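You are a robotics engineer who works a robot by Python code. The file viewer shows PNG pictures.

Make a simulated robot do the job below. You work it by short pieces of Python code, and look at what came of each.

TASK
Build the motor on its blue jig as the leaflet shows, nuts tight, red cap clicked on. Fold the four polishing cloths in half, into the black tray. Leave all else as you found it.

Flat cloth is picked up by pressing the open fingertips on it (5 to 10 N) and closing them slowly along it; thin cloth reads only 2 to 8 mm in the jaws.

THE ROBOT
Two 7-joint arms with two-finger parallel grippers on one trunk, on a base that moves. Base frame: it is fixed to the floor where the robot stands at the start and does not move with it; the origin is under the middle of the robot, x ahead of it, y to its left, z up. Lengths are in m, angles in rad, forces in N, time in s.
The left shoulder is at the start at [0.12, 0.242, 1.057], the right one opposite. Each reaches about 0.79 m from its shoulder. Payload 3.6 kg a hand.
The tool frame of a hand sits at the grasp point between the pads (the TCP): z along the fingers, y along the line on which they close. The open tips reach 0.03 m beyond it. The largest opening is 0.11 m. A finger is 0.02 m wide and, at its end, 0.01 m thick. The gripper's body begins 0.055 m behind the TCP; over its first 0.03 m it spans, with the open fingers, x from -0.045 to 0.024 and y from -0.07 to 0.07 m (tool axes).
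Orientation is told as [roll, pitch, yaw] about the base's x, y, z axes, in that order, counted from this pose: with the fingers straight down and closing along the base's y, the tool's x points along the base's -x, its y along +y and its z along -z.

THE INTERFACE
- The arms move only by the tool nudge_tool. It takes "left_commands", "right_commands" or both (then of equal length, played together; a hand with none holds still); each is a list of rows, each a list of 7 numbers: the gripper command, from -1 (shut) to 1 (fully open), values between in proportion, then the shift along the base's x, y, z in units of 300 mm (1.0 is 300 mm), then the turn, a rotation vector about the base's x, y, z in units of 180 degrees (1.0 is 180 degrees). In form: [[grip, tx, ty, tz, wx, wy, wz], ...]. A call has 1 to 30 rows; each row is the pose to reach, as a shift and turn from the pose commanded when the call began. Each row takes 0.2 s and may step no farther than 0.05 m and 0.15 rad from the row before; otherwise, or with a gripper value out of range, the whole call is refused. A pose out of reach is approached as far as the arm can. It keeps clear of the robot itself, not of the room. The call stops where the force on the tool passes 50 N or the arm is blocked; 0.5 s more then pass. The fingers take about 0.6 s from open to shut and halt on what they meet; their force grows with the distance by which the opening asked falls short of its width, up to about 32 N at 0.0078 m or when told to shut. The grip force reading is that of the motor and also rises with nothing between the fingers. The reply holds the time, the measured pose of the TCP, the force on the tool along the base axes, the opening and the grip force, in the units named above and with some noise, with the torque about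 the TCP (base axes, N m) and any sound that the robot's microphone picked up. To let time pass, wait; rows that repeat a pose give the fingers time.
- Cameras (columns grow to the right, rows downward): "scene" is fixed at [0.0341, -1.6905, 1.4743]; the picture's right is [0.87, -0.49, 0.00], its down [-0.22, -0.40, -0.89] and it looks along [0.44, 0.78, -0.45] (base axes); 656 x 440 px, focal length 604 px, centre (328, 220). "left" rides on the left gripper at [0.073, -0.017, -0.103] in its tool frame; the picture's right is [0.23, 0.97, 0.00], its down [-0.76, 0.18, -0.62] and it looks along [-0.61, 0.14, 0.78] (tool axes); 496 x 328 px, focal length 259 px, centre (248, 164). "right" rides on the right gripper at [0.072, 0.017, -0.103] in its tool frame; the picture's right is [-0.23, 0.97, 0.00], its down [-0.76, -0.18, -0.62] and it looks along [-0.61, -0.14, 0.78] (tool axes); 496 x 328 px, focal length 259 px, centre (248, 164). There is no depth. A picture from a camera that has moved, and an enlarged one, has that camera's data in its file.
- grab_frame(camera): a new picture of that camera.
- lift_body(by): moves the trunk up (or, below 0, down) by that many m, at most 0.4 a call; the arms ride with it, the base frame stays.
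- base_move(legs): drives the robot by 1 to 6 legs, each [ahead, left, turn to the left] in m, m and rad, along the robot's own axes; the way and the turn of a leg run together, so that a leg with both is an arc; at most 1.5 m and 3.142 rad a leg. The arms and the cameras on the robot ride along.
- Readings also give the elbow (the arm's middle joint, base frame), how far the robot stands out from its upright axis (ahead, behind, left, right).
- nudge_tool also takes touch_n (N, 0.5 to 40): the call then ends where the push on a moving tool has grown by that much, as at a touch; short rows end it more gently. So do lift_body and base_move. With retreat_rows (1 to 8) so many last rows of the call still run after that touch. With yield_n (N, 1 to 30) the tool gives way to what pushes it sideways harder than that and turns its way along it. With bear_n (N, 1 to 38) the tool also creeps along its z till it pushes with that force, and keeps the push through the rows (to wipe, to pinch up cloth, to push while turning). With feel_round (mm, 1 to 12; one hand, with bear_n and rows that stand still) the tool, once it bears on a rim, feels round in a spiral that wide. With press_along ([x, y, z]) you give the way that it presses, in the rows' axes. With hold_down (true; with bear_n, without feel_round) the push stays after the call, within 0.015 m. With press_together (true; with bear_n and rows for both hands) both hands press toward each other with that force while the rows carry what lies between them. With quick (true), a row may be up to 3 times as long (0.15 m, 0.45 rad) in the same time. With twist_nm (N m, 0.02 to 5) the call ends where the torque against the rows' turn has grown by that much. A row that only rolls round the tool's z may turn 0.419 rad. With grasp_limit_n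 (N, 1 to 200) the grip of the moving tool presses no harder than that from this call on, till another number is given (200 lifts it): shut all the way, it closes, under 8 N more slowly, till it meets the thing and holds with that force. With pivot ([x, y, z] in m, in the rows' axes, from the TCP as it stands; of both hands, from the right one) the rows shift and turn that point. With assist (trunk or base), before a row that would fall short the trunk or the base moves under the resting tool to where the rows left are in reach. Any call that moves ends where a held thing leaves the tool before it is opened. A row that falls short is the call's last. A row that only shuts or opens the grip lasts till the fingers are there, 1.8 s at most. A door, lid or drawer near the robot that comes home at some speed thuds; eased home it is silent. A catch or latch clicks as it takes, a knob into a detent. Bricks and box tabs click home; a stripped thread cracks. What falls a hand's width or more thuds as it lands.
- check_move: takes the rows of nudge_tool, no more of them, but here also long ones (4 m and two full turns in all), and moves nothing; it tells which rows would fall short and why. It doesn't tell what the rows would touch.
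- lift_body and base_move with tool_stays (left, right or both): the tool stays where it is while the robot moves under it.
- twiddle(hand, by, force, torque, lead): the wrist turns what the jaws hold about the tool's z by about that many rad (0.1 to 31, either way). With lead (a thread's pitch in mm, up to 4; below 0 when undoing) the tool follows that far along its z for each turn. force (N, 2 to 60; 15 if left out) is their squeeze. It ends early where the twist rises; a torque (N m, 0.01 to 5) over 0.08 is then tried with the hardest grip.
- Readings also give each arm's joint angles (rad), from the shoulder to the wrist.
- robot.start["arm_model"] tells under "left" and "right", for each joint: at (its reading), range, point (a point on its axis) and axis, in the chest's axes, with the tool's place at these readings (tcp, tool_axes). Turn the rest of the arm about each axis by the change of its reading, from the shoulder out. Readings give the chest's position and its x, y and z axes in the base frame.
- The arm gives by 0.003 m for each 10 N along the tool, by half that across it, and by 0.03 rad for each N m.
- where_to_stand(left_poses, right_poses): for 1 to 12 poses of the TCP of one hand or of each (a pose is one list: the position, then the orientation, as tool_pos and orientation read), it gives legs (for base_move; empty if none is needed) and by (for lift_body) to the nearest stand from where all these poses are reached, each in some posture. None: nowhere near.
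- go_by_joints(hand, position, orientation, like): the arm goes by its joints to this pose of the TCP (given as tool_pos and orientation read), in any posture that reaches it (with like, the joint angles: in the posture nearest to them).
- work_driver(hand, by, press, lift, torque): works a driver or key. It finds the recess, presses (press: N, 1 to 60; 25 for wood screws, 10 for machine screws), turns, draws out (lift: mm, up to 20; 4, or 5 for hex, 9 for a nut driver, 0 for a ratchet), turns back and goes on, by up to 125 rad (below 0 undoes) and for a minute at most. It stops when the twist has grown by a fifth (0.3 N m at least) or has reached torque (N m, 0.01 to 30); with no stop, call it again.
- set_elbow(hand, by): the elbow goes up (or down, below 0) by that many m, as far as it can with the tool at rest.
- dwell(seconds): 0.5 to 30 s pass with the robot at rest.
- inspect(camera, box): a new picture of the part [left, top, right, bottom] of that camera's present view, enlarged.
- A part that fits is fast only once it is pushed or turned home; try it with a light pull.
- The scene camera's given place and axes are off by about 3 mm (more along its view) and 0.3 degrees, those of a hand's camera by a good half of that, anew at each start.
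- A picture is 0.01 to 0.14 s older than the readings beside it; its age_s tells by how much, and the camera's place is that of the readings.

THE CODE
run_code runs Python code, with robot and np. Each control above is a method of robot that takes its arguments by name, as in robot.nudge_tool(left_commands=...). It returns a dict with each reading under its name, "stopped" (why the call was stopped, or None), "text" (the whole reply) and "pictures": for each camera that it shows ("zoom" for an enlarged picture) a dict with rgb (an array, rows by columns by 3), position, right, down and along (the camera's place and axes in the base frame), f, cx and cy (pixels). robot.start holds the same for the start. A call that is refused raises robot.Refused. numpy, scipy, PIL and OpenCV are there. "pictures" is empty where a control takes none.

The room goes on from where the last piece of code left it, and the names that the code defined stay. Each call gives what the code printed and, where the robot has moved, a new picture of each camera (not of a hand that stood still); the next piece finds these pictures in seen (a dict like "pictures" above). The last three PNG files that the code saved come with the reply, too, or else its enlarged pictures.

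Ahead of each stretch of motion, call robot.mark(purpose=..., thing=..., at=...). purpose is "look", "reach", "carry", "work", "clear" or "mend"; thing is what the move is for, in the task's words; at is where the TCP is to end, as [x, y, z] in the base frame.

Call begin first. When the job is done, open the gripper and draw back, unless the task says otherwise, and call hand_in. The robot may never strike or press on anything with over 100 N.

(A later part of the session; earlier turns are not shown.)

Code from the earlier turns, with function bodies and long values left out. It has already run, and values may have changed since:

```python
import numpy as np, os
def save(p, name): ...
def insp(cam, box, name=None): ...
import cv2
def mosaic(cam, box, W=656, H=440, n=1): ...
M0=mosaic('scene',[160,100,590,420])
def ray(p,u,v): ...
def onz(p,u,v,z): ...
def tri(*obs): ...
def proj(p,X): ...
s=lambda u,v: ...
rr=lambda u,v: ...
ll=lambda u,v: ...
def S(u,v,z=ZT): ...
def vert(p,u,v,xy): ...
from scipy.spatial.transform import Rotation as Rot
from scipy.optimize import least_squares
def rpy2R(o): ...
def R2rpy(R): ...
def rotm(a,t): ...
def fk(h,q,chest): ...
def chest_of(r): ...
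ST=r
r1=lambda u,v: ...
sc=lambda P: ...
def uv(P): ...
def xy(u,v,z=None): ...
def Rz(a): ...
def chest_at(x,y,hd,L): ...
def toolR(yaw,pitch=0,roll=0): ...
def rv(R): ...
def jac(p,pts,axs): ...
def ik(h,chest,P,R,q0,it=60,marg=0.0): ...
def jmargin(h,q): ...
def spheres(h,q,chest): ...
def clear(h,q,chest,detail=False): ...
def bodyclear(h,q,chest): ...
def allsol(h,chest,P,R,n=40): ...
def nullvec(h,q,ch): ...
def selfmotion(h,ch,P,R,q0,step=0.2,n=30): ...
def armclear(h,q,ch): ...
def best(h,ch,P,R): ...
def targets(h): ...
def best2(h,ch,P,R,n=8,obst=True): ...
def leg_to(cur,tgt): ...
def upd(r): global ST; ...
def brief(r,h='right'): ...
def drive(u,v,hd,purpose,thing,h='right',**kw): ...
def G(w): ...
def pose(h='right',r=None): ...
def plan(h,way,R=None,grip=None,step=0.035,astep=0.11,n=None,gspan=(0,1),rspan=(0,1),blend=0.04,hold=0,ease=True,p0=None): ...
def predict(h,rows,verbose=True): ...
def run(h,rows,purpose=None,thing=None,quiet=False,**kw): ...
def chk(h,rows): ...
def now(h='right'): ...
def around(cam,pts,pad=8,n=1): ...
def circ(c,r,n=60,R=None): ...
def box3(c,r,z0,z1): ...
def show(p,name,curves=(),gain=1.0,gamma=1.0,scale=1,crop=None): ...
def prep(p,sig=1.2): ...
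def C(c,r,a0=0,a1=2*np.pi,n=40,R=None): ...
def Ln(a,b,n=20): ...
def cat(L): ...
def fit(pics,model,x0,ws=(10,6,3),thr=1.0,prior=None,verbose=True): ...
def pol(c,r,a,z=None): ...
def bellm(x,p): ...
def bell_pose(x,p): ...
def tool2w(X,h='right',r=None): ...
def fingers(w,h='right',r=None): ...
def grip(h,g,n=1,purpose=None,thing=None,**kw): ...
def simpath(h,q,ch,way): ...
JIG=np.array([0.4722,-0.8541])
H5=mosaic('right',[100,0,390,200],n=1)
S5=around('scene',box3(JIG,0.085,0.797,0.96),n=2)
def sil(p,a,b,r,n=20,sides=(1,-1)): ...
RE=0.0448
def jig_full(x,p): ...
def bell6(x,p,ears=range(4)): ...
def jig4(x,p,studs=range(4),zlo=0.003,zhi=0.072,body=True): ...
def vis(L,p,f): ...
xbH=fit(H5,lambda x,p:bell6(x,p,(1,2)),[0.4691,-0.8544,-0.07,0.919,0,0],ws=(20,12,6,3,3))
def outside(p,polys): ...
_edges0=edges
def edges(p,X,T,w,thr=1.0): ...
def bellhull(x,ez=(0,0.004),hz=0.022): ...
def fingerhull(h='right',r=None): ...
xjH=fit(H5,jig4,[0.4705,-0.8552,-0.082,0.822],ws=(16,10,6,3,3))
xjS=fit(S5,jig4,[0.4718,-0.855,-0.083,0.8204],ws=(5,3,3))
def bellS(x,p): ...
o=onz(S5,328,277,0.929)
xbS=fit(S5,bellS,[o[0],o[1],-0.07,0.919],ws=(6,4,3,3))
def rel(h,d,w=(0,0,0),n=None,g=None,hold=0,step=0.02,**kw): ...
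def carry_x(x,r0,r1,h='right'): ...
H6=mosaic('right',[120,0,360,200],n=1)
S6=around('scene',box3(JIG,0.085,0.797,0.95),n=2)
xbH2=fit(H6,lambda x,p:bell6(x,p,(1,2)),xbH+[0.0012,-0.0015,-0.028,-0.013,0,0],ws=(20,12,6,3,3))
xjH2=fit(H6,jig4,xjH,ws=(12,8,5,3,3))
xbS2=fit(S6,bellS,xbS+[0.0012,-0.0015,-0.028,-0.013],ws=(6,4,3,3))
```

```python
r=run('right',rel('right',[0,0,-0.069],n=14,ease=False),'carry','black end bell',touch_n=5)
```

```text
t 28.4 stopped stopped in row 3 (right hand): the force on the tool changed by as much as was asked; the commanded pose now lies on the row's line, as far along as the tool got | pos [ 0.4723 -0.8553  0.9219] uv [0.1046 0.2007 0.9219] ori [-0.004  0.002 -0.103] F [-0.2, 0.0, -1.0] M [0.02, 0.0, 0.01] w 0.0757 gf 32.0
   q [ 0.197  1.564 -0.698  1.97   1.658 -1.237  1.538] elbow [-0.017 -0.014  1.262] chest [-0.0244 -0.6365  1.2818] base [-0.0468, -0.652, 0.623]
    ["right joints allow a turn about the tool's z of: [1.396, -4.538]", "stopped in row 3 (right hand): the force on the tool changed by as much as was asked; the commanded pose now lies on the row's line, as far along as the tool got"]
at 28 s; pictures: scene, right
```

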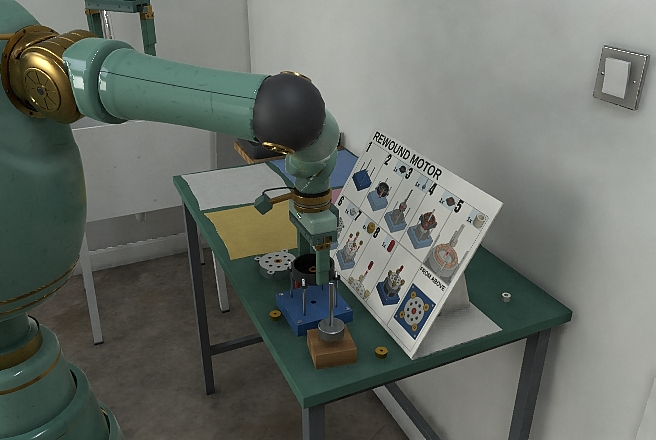

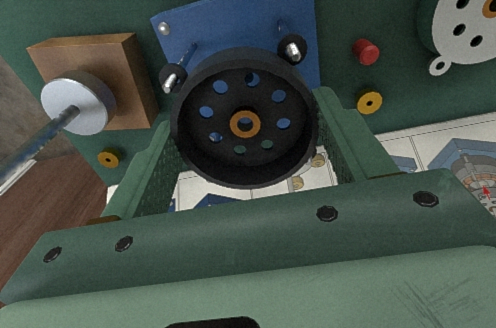

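```python
H7=mosaic('right',[120,0,360,200],n=1)
S7=around('scene',box3(JIG,0.075,0.82,0.93),n=2)
xb7=fit(H7,lambda x,p:bell6(x,p,(1,2)),xbH2+[0.0001,-0.0005,0,-0.0204,0,0],ws=(20,12,6,3,3))
outside(H7,bellhull(xb7)+fingerhull()[:2])
xj7=fit(H7,jig4,xjH2,ws=(12,8,5,3,3)); print(xj7-xb7[:4])
show(H7,'a.png',[],gain=1.5,gamma=0.7,crop=(150,100,1300,700))
show(S7,'b.png',[],gain=1.3,gamma=0.8,scale=2)
```

```text
fit [ 0.4711 -0.8558 -0.093   0.8863  0.003  -0.014 ] n 357 inl 210 med 0.86
fit [ 0.4706 -0.8552 -0.0849  0.8258] n 131 inl 111 med 0.24
[-0.0005  0.0006  0.008  -0.0605]
at 28 s; pictures: a.png, b.png
```

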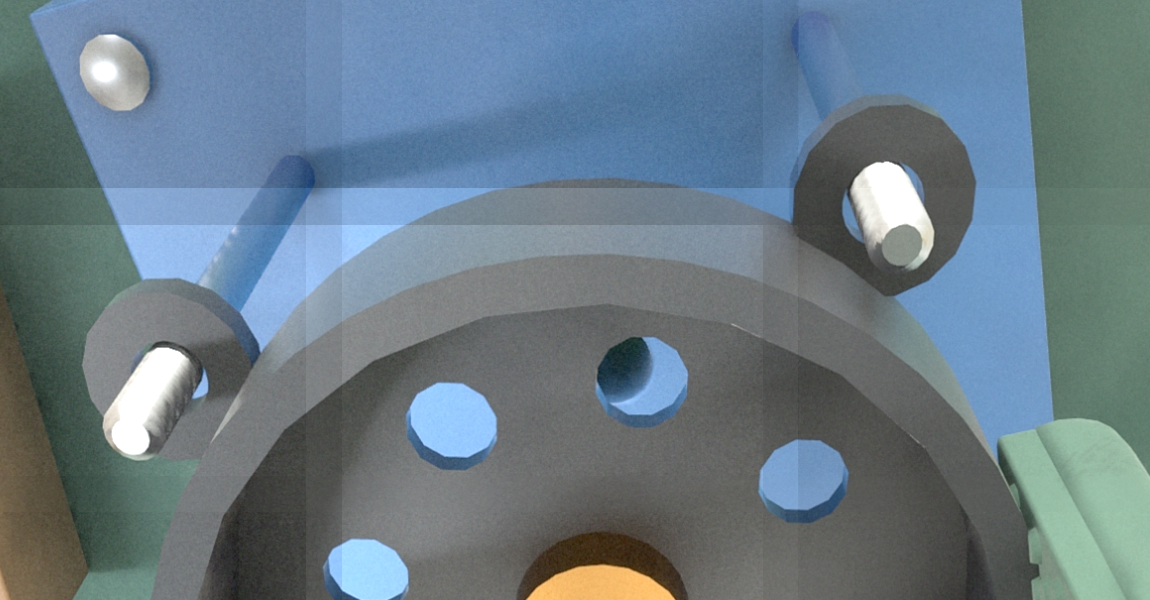

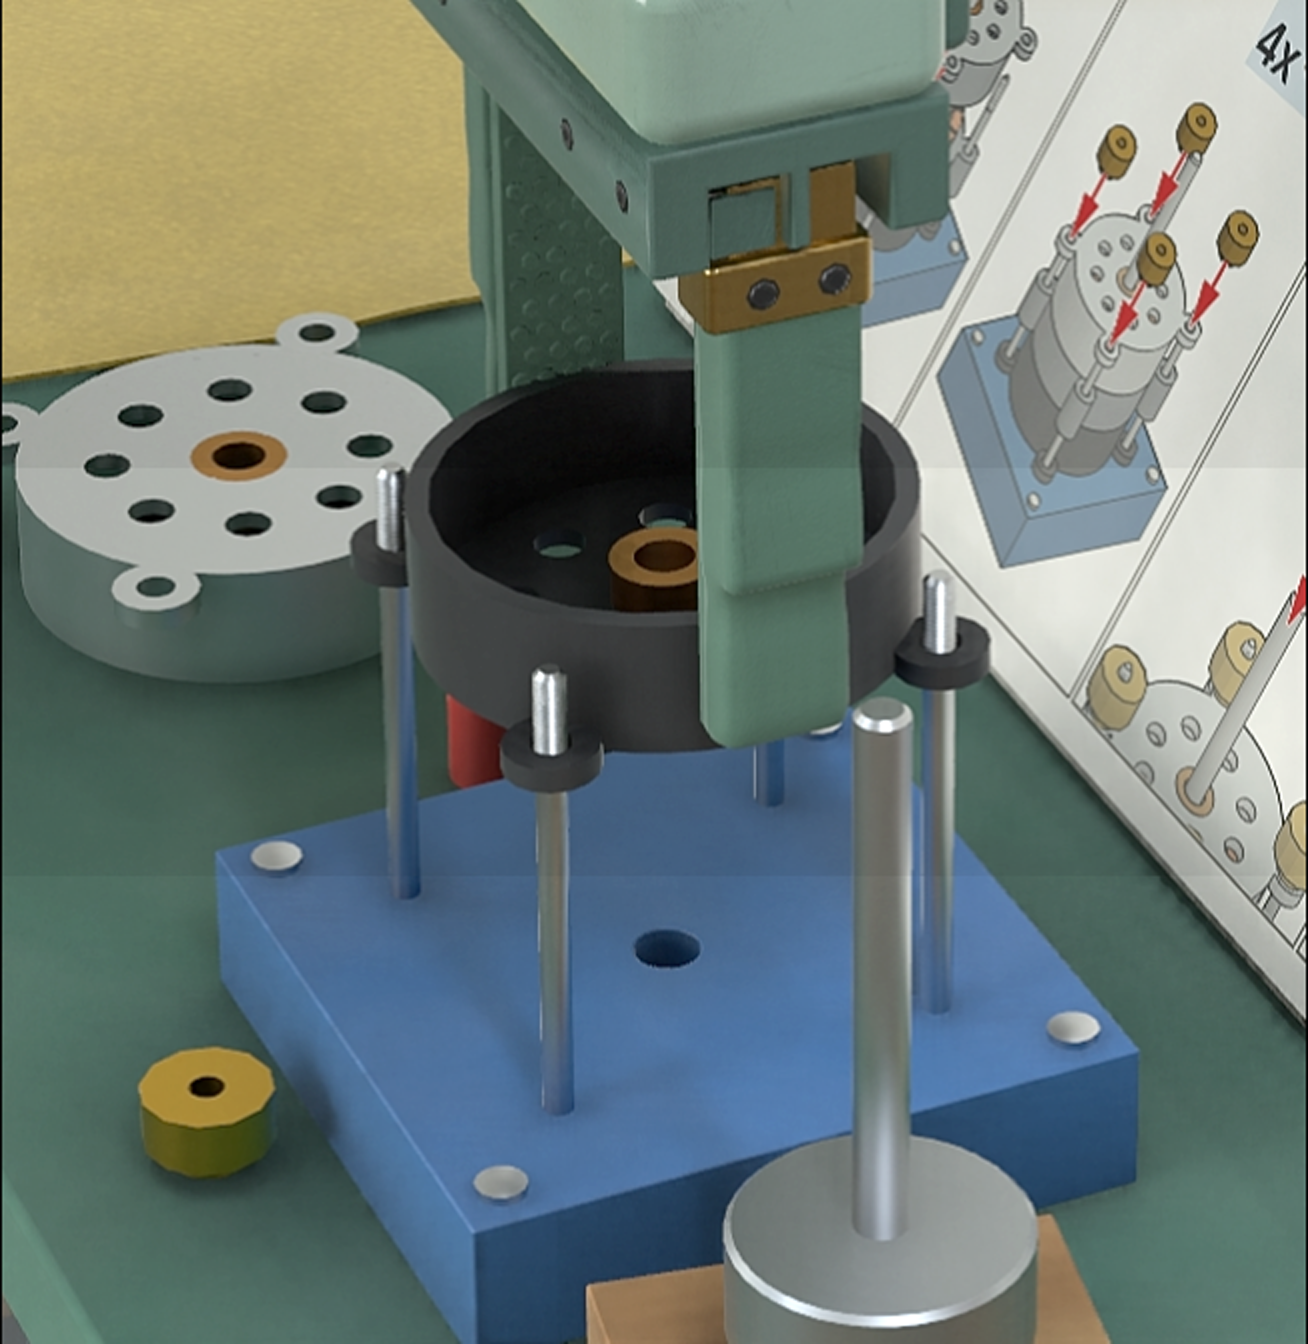

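```python
p,R=pose()
rows=[[-1,-0.0005/.3,0.0005/.3,-z/.3,0,0,0.005/np.pi] for z in [0.0,0.002]+list(np.linspace(0.006,0.064,12))]
r=run('right',rows,'carry','black end bell',touch_n=8)
```

```text
t 31.6 stopped None | pos [ 0.472  -0.8546  0.8604] uv [0.1042 0.2014 0.8604] ori [ 0.003  0.004 -0.103] F [0.3, -0.8, 4.6] M [0.21, 0.09, 0.02] w 0.0757 gf 32.0
   q [ 0.169  1.398 -0.731  1.831  1.527 -1.199  1.492] elbow [-0.02  -0.006  1.21 ] chest [-0.025  -0.6365  1.2819] base [-0.0467, -0.652, 0.623]
    ["right joints allow a turn about the tool's z of: [1.396, -4.363]"]
at 32 s; pictures: scene, right
```

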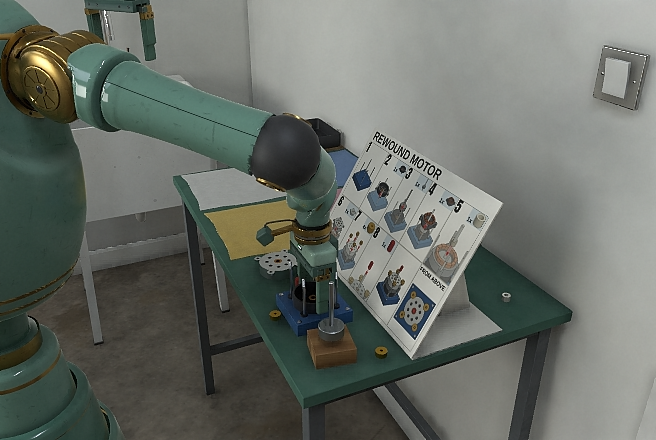

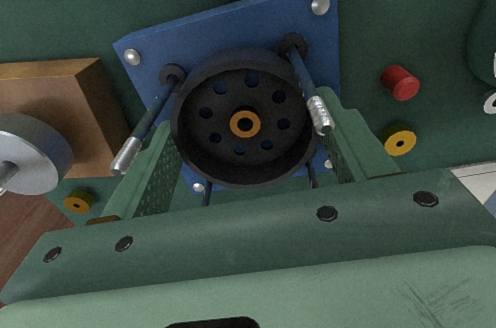

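```python
grip('right',G(0.092),1,'clear','black end bell',quiet=True)
ROT=np.array([0.4428,-0.9725])
p,R=pose()
rows=plan('right',[[p[0],p[1],0.995],[ROT[0],ROT[1],0.995],[ROT[0],ROT[1],0.985]],toolR(-0.1),grip=G(0.035),gspan=(0.45,1),blend=0.045,step=0.03); print(len(rows)); predict('right',rows)
run('right',rows,'reach','rotor')
H8=mosaic('right',[150,0,400,190],n=1); show(H8,'a.png',gain=1.3,gamma=0.8)
S8=around('scene',np.vstack([box3(JIG,0.08,0.797,0.91),box3(ROT,0.05,0.797,1.0)]),n=2); show(S8,'b.png',gain=1.3,gamma=0.8,scale=1)
```

```text
10
pred q [ 0.35  2.04 -1.12  2.06  1.91 -0.78  1.01] True end (np.float64(0.188), 'box', np.float64(0.421), 'box') arm 0.247 worst 0.114 elbow [-0.07 -0.03  1.4 ]
t 35.2 stopped None | pos [ 0.4415 -0.973   0.9831] uv [0.0833 0.0809 0.9831] ori [ 0.    -0.005 -0.102] F [0.1, -0.3, 0.0] M [0.04, 0.01, 0.0] w 0.0345 gf 0.0
   q [ 0.349  2.046 -1.129  2.063  1.887 -0.764  1.018] elbow [-0.065 -0.026  1.399] chest [-0.0241 -0.6365  1.2818] base [-0.0467, -0.652, 0.623]
    ["right joints allow a turn about the tool's z of: [2.967, -4.014]"]
at 35 s; pictures: scene, right, a.png, b.png
```

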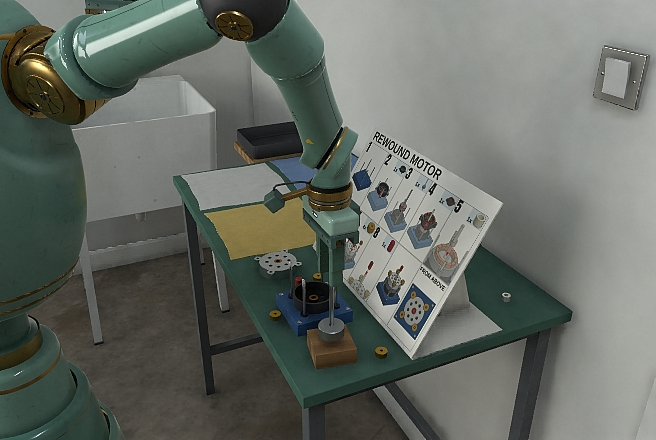

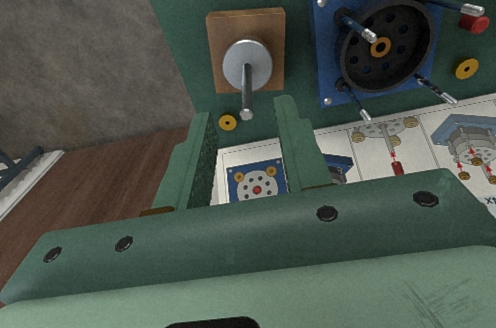

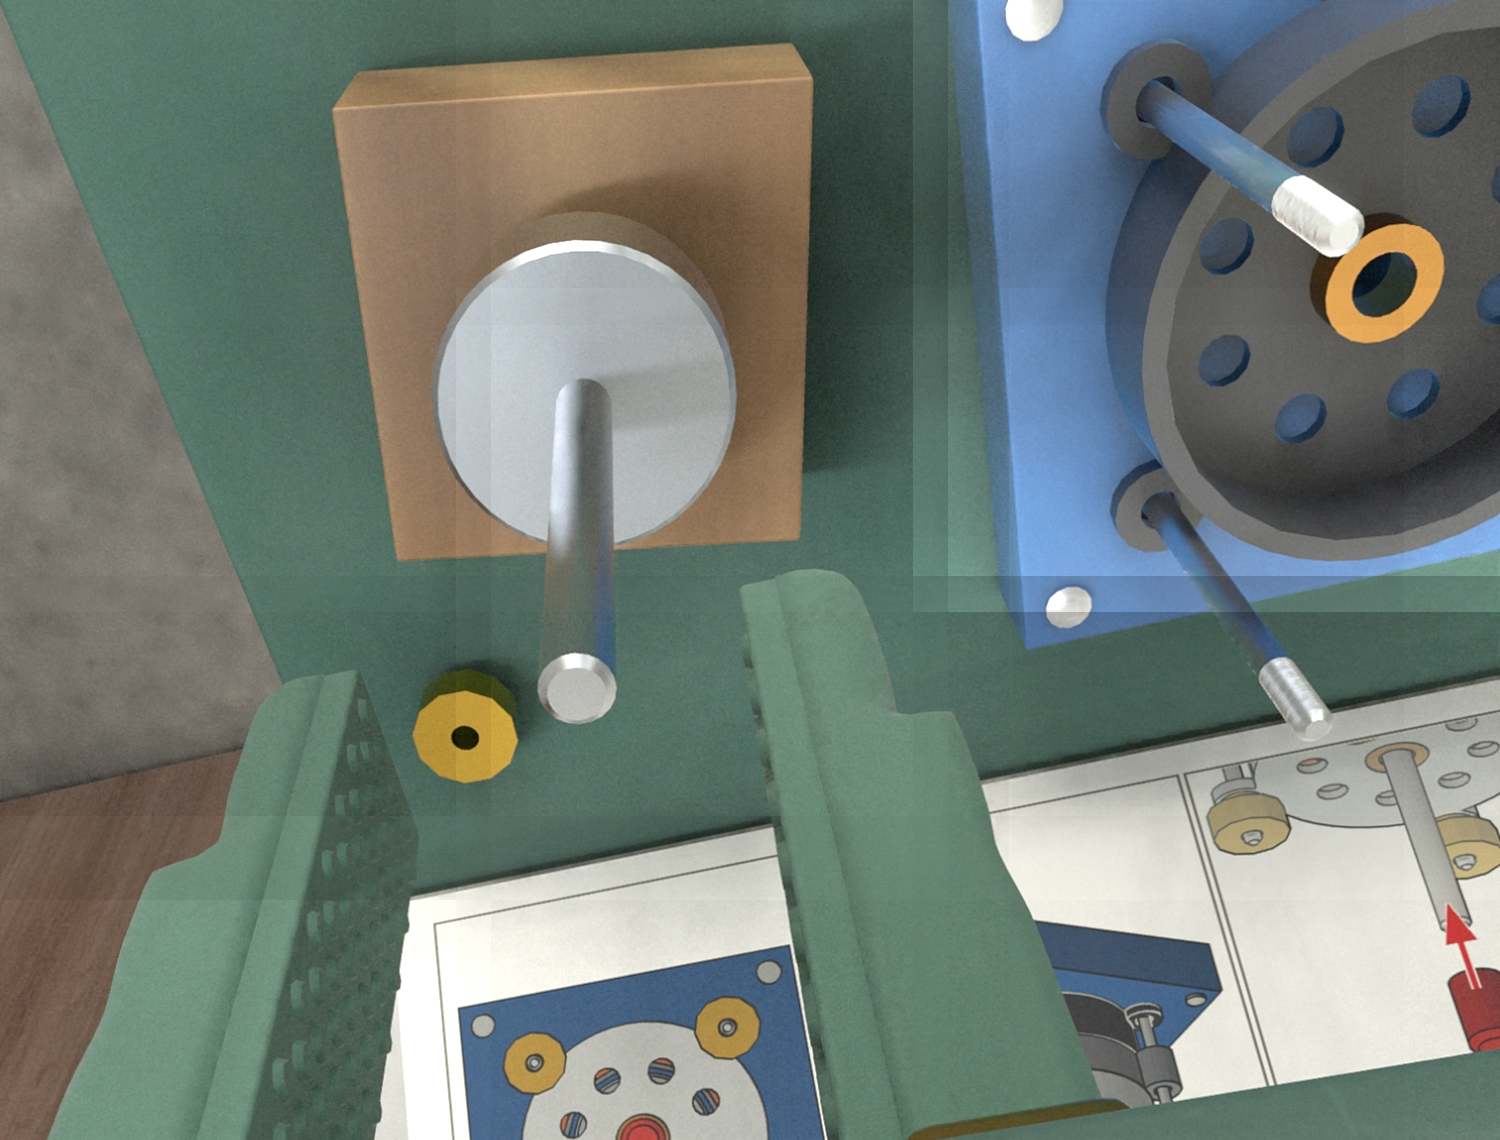

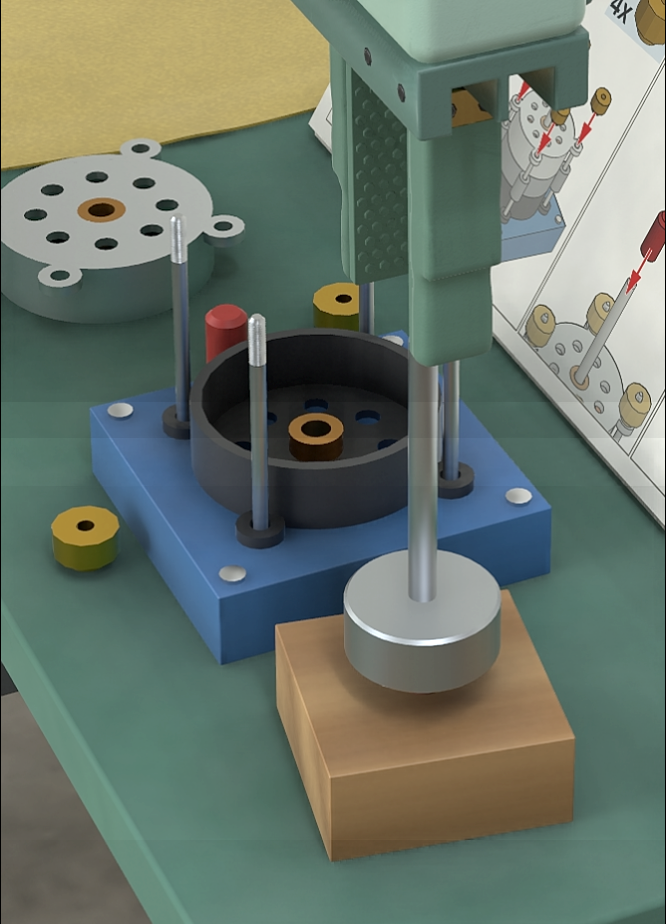

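```python
g=robot.grab_frame(camera='right'); print([k_ for k_ in g.keys()])
CAMP={'right':(np.array([0.072,0.0173,-0.1025]),np.array([[-0.2258,0.9742,-0.0004],[-0.7619,-0.1769,-0.623],[-0.607,-0.1404,0.7822]]))}
def toolfrom(p,h='right'):
    o,A=CAMP[h]; W=np.array([p['right'],p['down'],p['along']]); U,_,Vt=np.linalg.svd(W.T@A); R=U@Vt; return p['position']-R@o,R
tp,tR=toolfrom(H8); print(tp,R2rpy(tR))
print(onz(H8,585,398,0.859),onz(H8,577,692,0.944), onz(H8,1384,284,0.835))
def rotm_(x,p,top=True):
    cx,cy,z,tx,ty=x; R=Rot.from_rotvec([tx,ty,0]).as_matrix(); o=np.array([cx,cy,z]); T=lambda v:o+R@np.array(v,float)
    L=[C(T([0,0,0]),.021,n=80,R=R)]+sil(p,T([0,0,0.004]),T([0,0,0.075]),0.004,40)
    if top: L.append(C(T([0,0,0.085]),.003,n=20,R=R))
    return L
o=onz(H8,585,398,0.859)
xr=fit(H8,rotm_,[o[0],o[1],0.859,0,0],ws=(6,4,3,3))
H8['mask']=None
o=onz(H8,1384,284,0.835)
xb8=fit(H8,lambda x,p:bell6(list(x)+[0,0],p,(2,)),[o[0],o[1],-0.085,0.825],ws=(8,5,3,3))
show(H8,'a.png',[cat(rotm_(xr,H8))[0],(cat(bell6(list(xb8)+[0,0],H8,(2,)))[0],1),(cat(fingers(0.0345,r={'right_tool_pos':tp,'right_orientation':R2rpy(tR)}))[0],2)],gain=1.3,gamma=0.8)
```

```text
['stopped', 'text', 'taken', 'pictures']
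[ 0.4404 -0.9726  0.983 ] [-0.0001 -0.0051 -0.1   ]
[ 0.4401 -0.972   0.859 ] [ 0.4412 -0.9733  0.944 ] [ 0.4705 -0.8542  0.835 ]
fit [ 0.4388 -0.9717  0.8646  0.0088  0.0012] n 161 inl 85 med 0.89
fit [ 0.4709 -0.854  -0.0968  0.8246] n 276 inl 232 med 0.44
at 35 s; pictures: a.png
```

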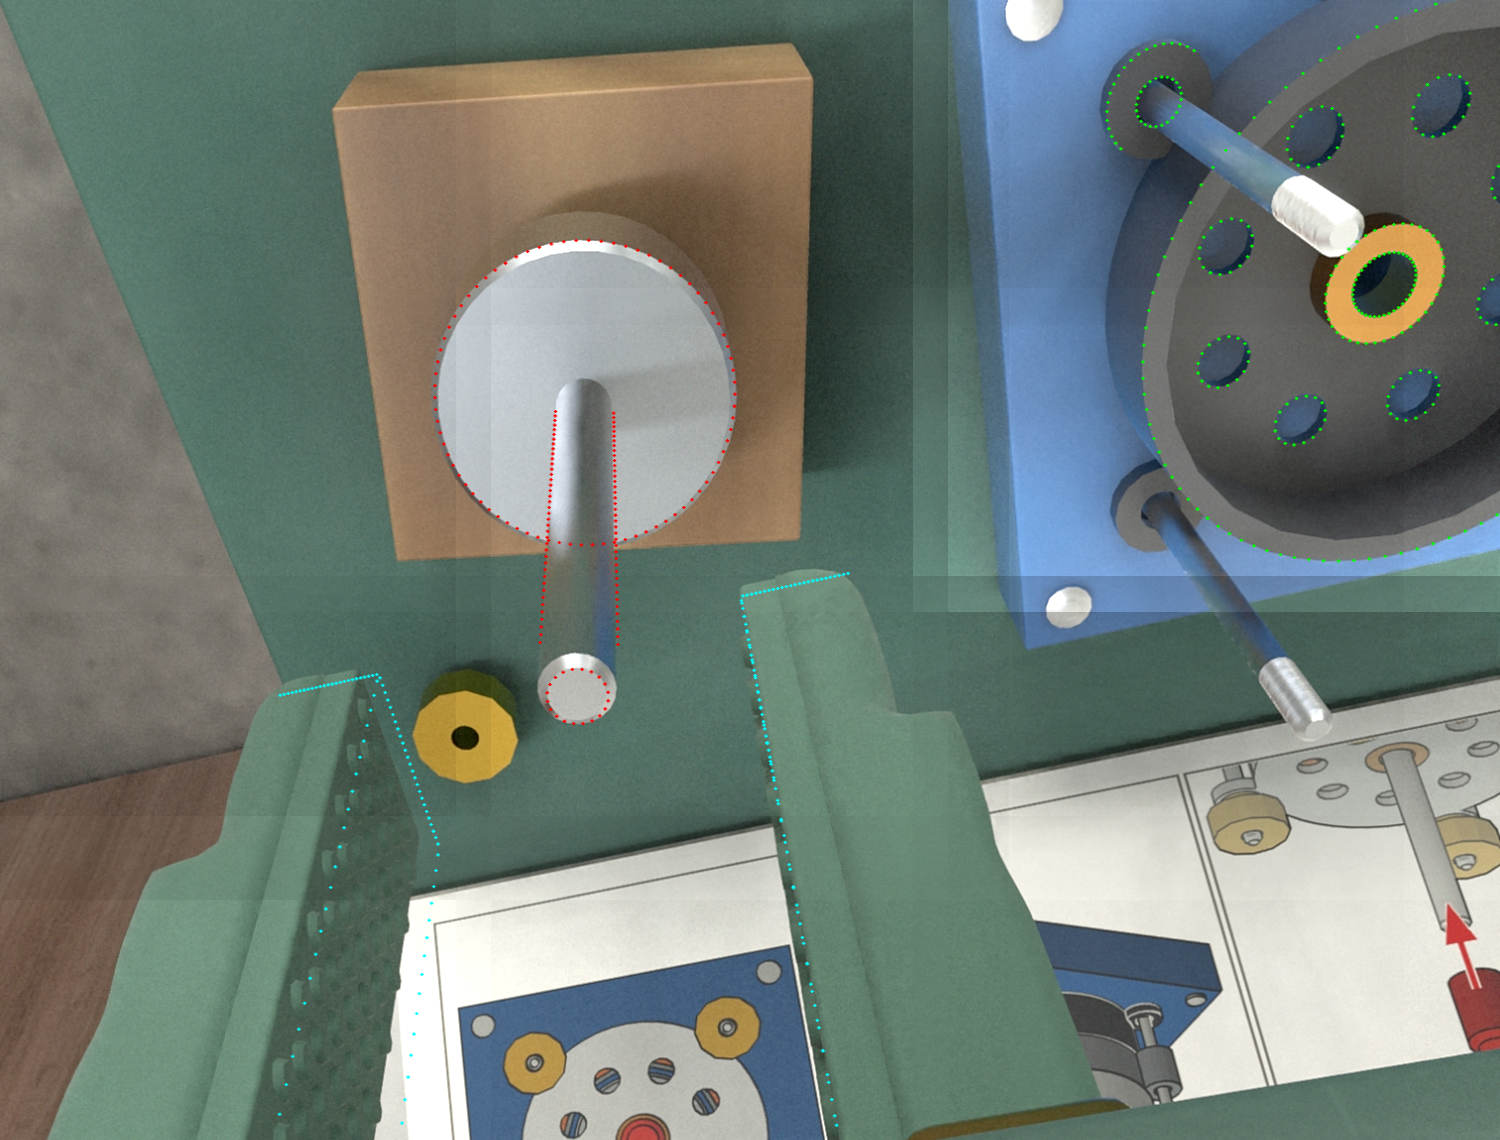

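```python
run('right',rel('right',[0.0005,0.001,-0.053],[0,0.003,0],g=G(0.022)),'reach','rotor')
grip('right',-1.0)
H9=mosaic('right',[150,20,400,200],n=1); show(H9,'a.png',gain=1.3,gamma=0.8)
```

```text
t 36.3 stopped None | pos [ 0.4423 -0.9715  0.9297] uv [0.084  0.0825 0.9297] ori [ 0.    -0.004 -0.102] F [-0.2, -0.1, 0.2] M [0.02, -0.04, 0.0] w 0.0216 gf 0.1
   q [ 0.29   1.897 -1.145  1.977  1.73  -0.71   1.096] elbow [-0.044 -0.028  1.356] chest [-0.0242 -0.6365  1.2818] base [-0.0467, -0.652, 0.623]
    ["right joints allow a turn about the tool's z of: [1.92, -4.014]"]
t 37.1 stopped None | pos [ 0.4417 -0.9715  0.9304] uv [0.0834 0.0824 0.9304] ori [-0.007  0.002 -0.101] F [-0.8, 0.0, 1.8] M [0.06, 0.02, 0.01] w 0.0076 gf 31.9
   q [ 0.286  1.895 -1.138  1.977  1.733 -0.724  1.103] elbow [-0.044 -0.027  1.356] chest [-0.0246 -0.6364  1.2819] base [-0.0468, -0.652, 0.623]
    ["right joints allow a turn about the tool's z of: [1.92, -4.014]"]
at 37 s; pictures: scene, right, a.png
```

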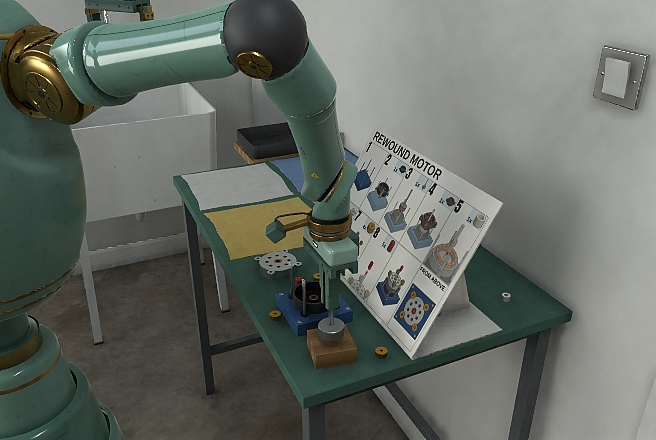

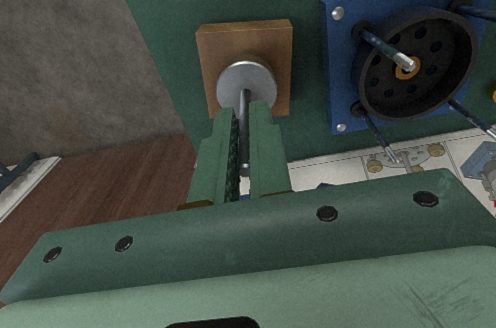

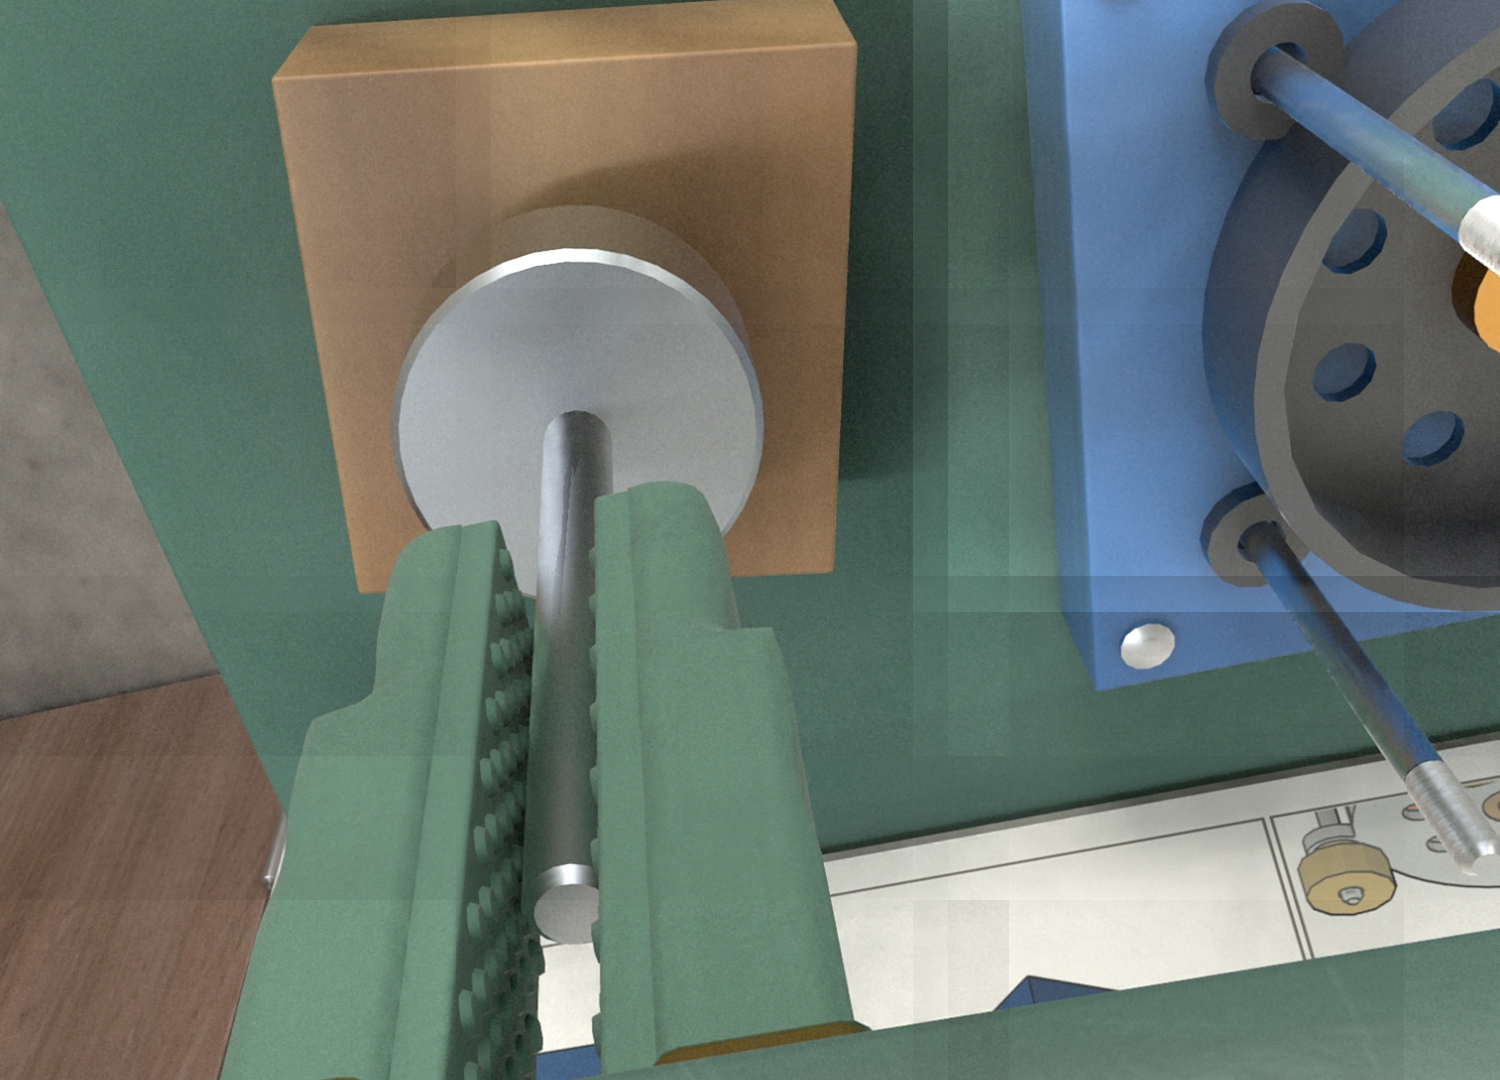

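```python
p,R=pose()
run('right',plan('right',[[p[0],p[1],1.052],[0.4720,-0.8535,1.052],[0.4720,-0.8535,0.975]],None,blend=0.035,step=0.022),'carry','rotor')
H10=mosaic('right',[150,0,360,190],n=1); show(H10,'a.png',gain=1.3,gamma=0.8)
S10=around('scene',np.vstack([box3(JIG,0.07,0.82,1.0),box3(ROT,0.05,0.797,.83)]),n=2); show(S10,'b.png',gain=1.3,gamma=0.8,scale=1.5)
```

```text
t 40.4 stopped None | pos [ 0.4731 -0.8542  0.9744] uv [0.1053 0.2019 0.9744] ori [-0.002  0.    -0.101] F [-0.4, 0.1, -2.5] M [0.0, -0.04, 0.0] w 0.0076 gf 31.6
   q [-0.087  1.792 -0.414  2.056  1.803 -1.126  1.51 ] elbow [-0.012 -0.004  1.332] chest [-0.0241 -0.6365  1.2816] base [-0.0467, -0.652, 0.623]
    ["right joints allow a turn about the tool's z of: [1.571, -4.538]"]
at 40 s; pictures: scene, right, a.png, b.png
```

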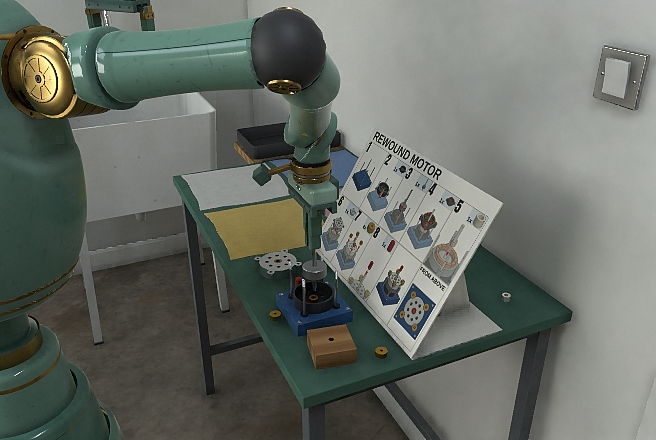

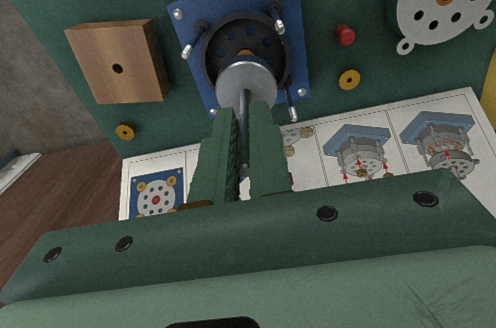

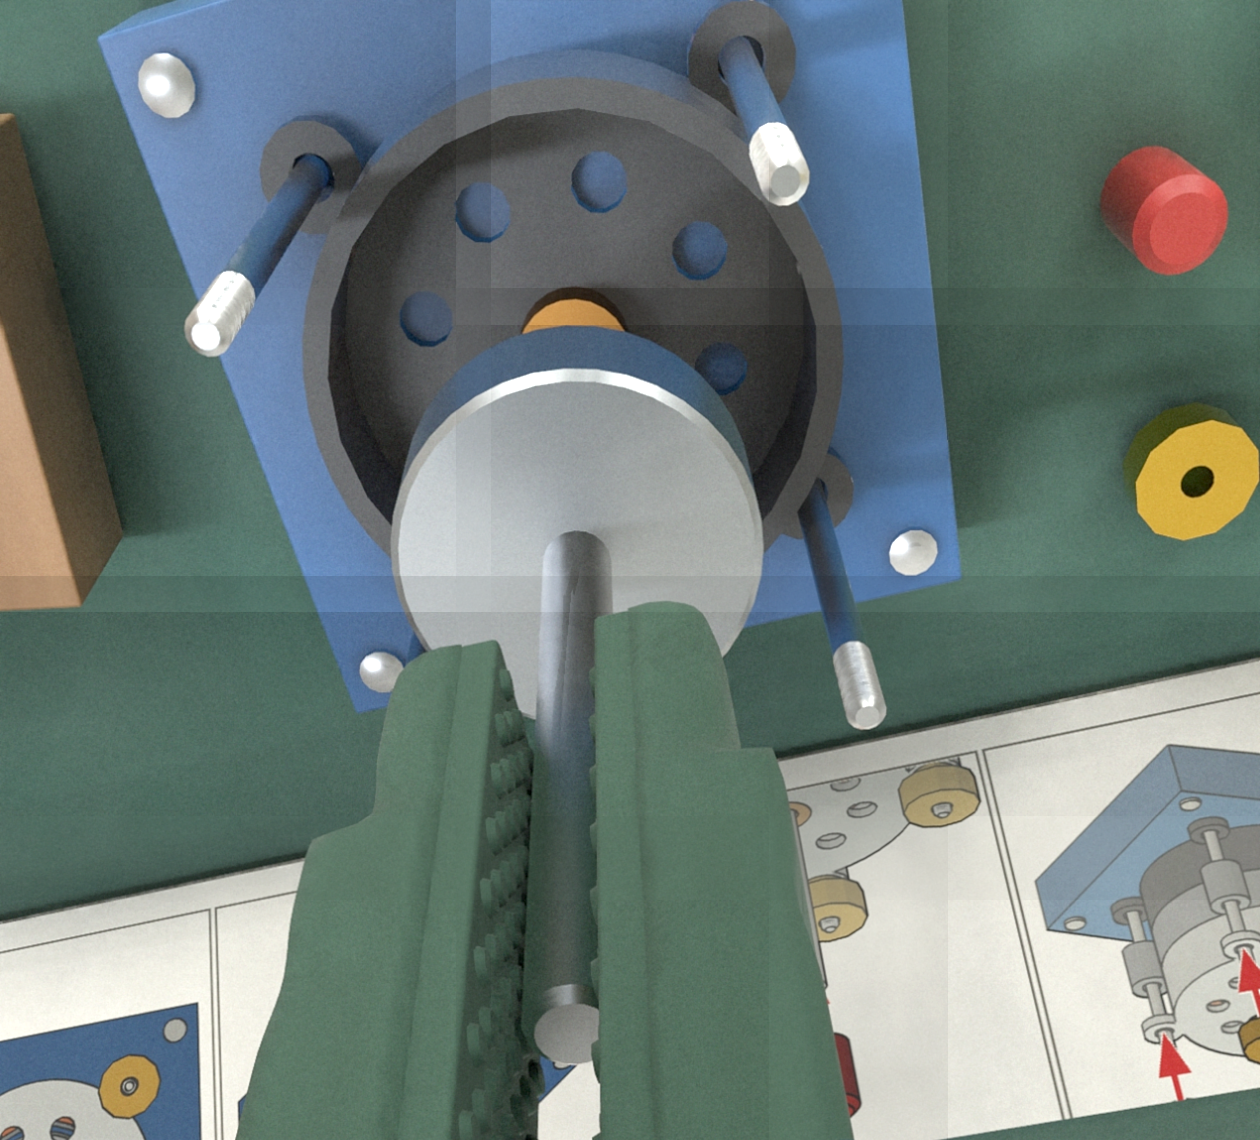

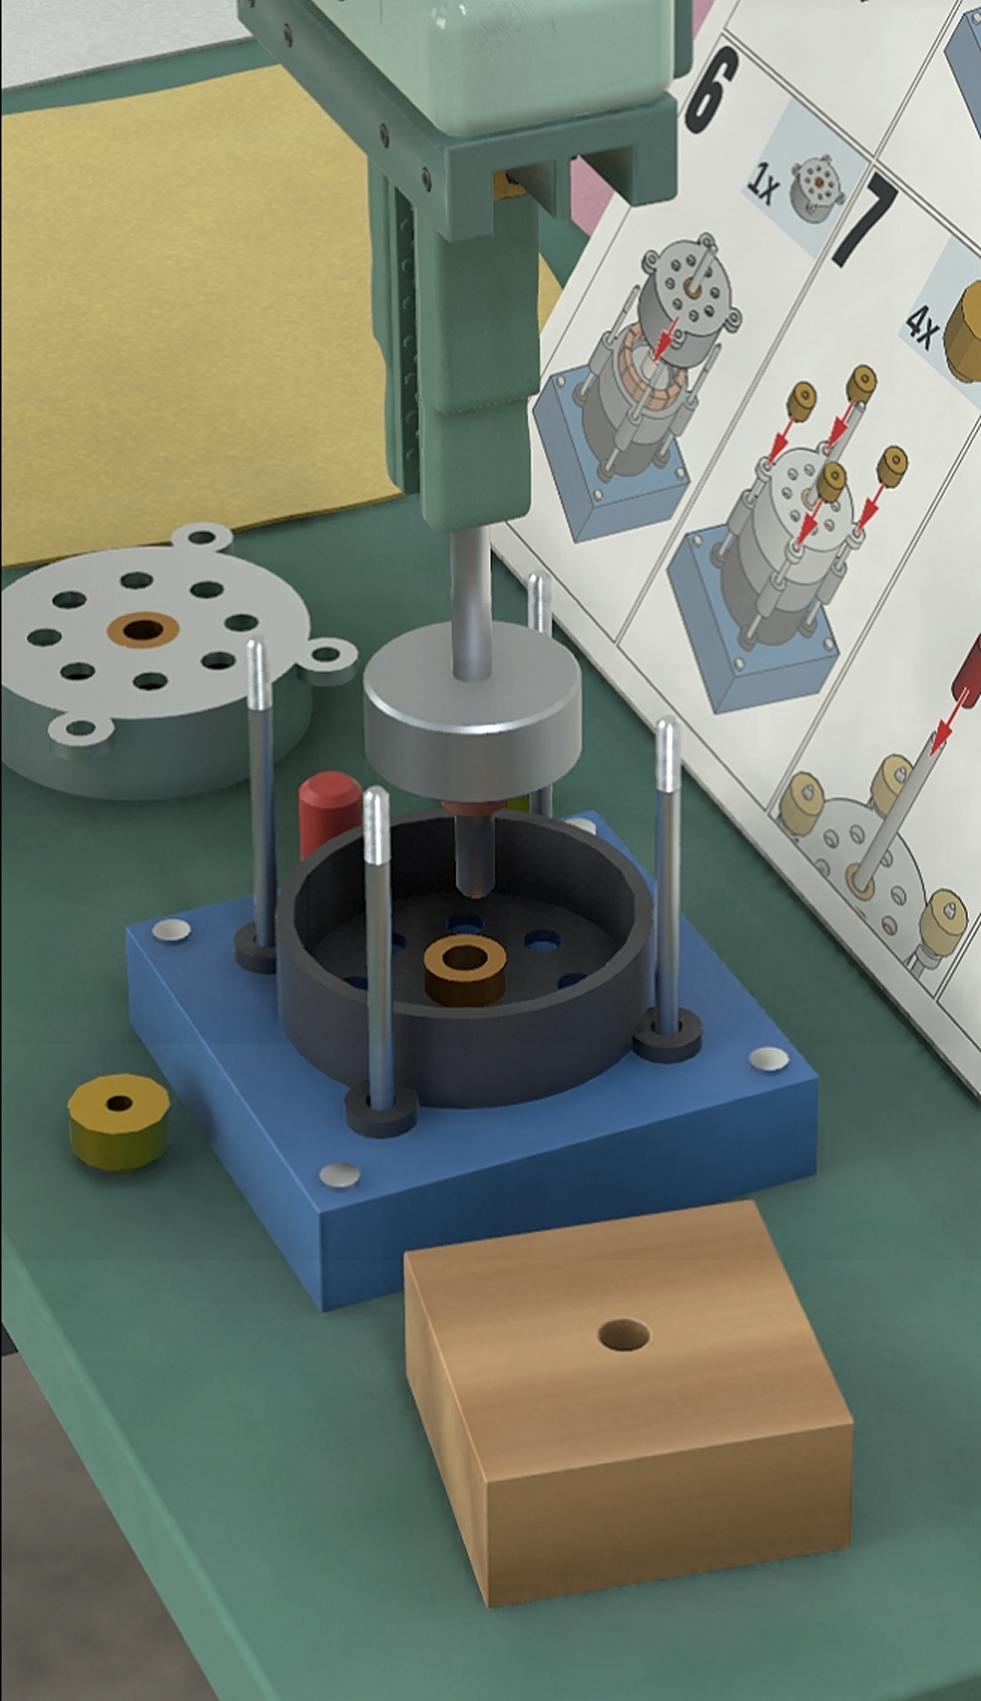

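```python
JC=np.array([0.4713,-0.8559,0.821]); JY=-0.0835; HS=0.0775
STUD=[pol(JC,RE,JY+np.pi/4+i*np.pi/2) for i in range(4)]  # 0 BL,1 FL,2 FR,3 BR
def jigJ(p,zlo=0.006,zhi=0.074,tips=True,body=True,studs=range(4),hs=None):
    L=[]
    for i in range(4):
        a=JY+np.pi/4+i*np.pi/2; e=STUD[i]
        if i in studs:
            L+=sil(p,e+[0,0,zlo],e+[0,0,zhi],0.0024,int(max(8,(zhi-zlo)*500)))
            if tips: L.append(C(e+[0,0,hs or HS],0.0015,n=14))
        if body:
            L.append(Ln(pol(JC,.0551*2**.5,a),pol(JC,.0551*2**.5,a+np.pi/2),40))
    return L
def movecam(p,d,piv=None):
    piv=JC+[0,0,0.06] if piv is None else piv
    R=Rot.from_rotvec(d[3:6]).as_matrix(); q=dict(p); q['position']=piv+R@(p['position']-piv)+d[:3]
    for k_ in ('right','down','along'): q[k_]=R@p[k_]
    return q
def register(p,modelf,d0=np.zeros(6),ws=(14,9,5,3,3),rs_=0.01,thr=1.0,verbose=True):
    prep(p); d=np.array(d0,float)
    for w in ws:
        q=movecam(p,d); X,T=cat(modelf(q,d)); e,n,ok=edges(q,X,T,w,thr)
        def res(d_):
            q=movecam(p,d_); X,T=cat(modelf(q,d_))
            return np.r_[(((proj(q,X)-e)*n).sum(1))[ok],d_[3:6]/rs_]
        sol=least_squares(res,d,loss='cauchy',f_scale=max(0.6,w/5),x_scale=1e-3); d=sol.x
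    if verbose: print('reg',np.round(d,4),'n',len(sol.fun),'inl',(np.abs(sol.fun)<1).sum(),'med %.2f'%np.median(np.abs(sol.fun)))
    return movecam(p,d),d
M0['mask']=None
_,dS=register(M0,lambda q,d:jigJ(q,tips=False),ws=(4,3,3),rs_=0.005)
S5['mask']=None; _,dS5=register(S5,lambda q,d:jigJ(q,tips=False),ws=(4,3,3),rs_=0.005)
S10['mask']=None; _,dS10=register(S10,lambda q,d:jigJ(q,tips=False),ws=(4,3,3),rs_=0.005)
outside(H10,[box3([0.472,-0.855],0.023,0.885,0.905),box3([0.4705,-0.855],0.04,0.825,0.847)]+fingerhull()[:2])
H10j,dH=register(H10,lambda q,d:jigJ(q,hs=d[6]),[0.0007,-0.0007,-0.0048,0,0,0,HS])
show(H10j,'a.png',[cat(jigJ(H10j,hs=dH[6]))[0]],gain=1.3,gamma=0.8)
```

```text
reg [ 0.0002  0.0005 -0.0004 -0.0017 -0.0004 -0.0008] n 412 inl 347 med 0.26
reg [ 0.0001  0.0003 -0.0002 -0.0008 -0.0005 -0.0002] n 379 inl 295 med 0.27
reg [-0.0003 -0.0005  0.0004 -0.0022  0.0007 -0.0003] n 384 inl 296 med 0.34
reg [ 0.001   0.     -0.0029 -0.0109 -0.0062  0.0016  0.078 ] n 275 inl 220 med 0.41
at 40 s; pictures: a.png
```

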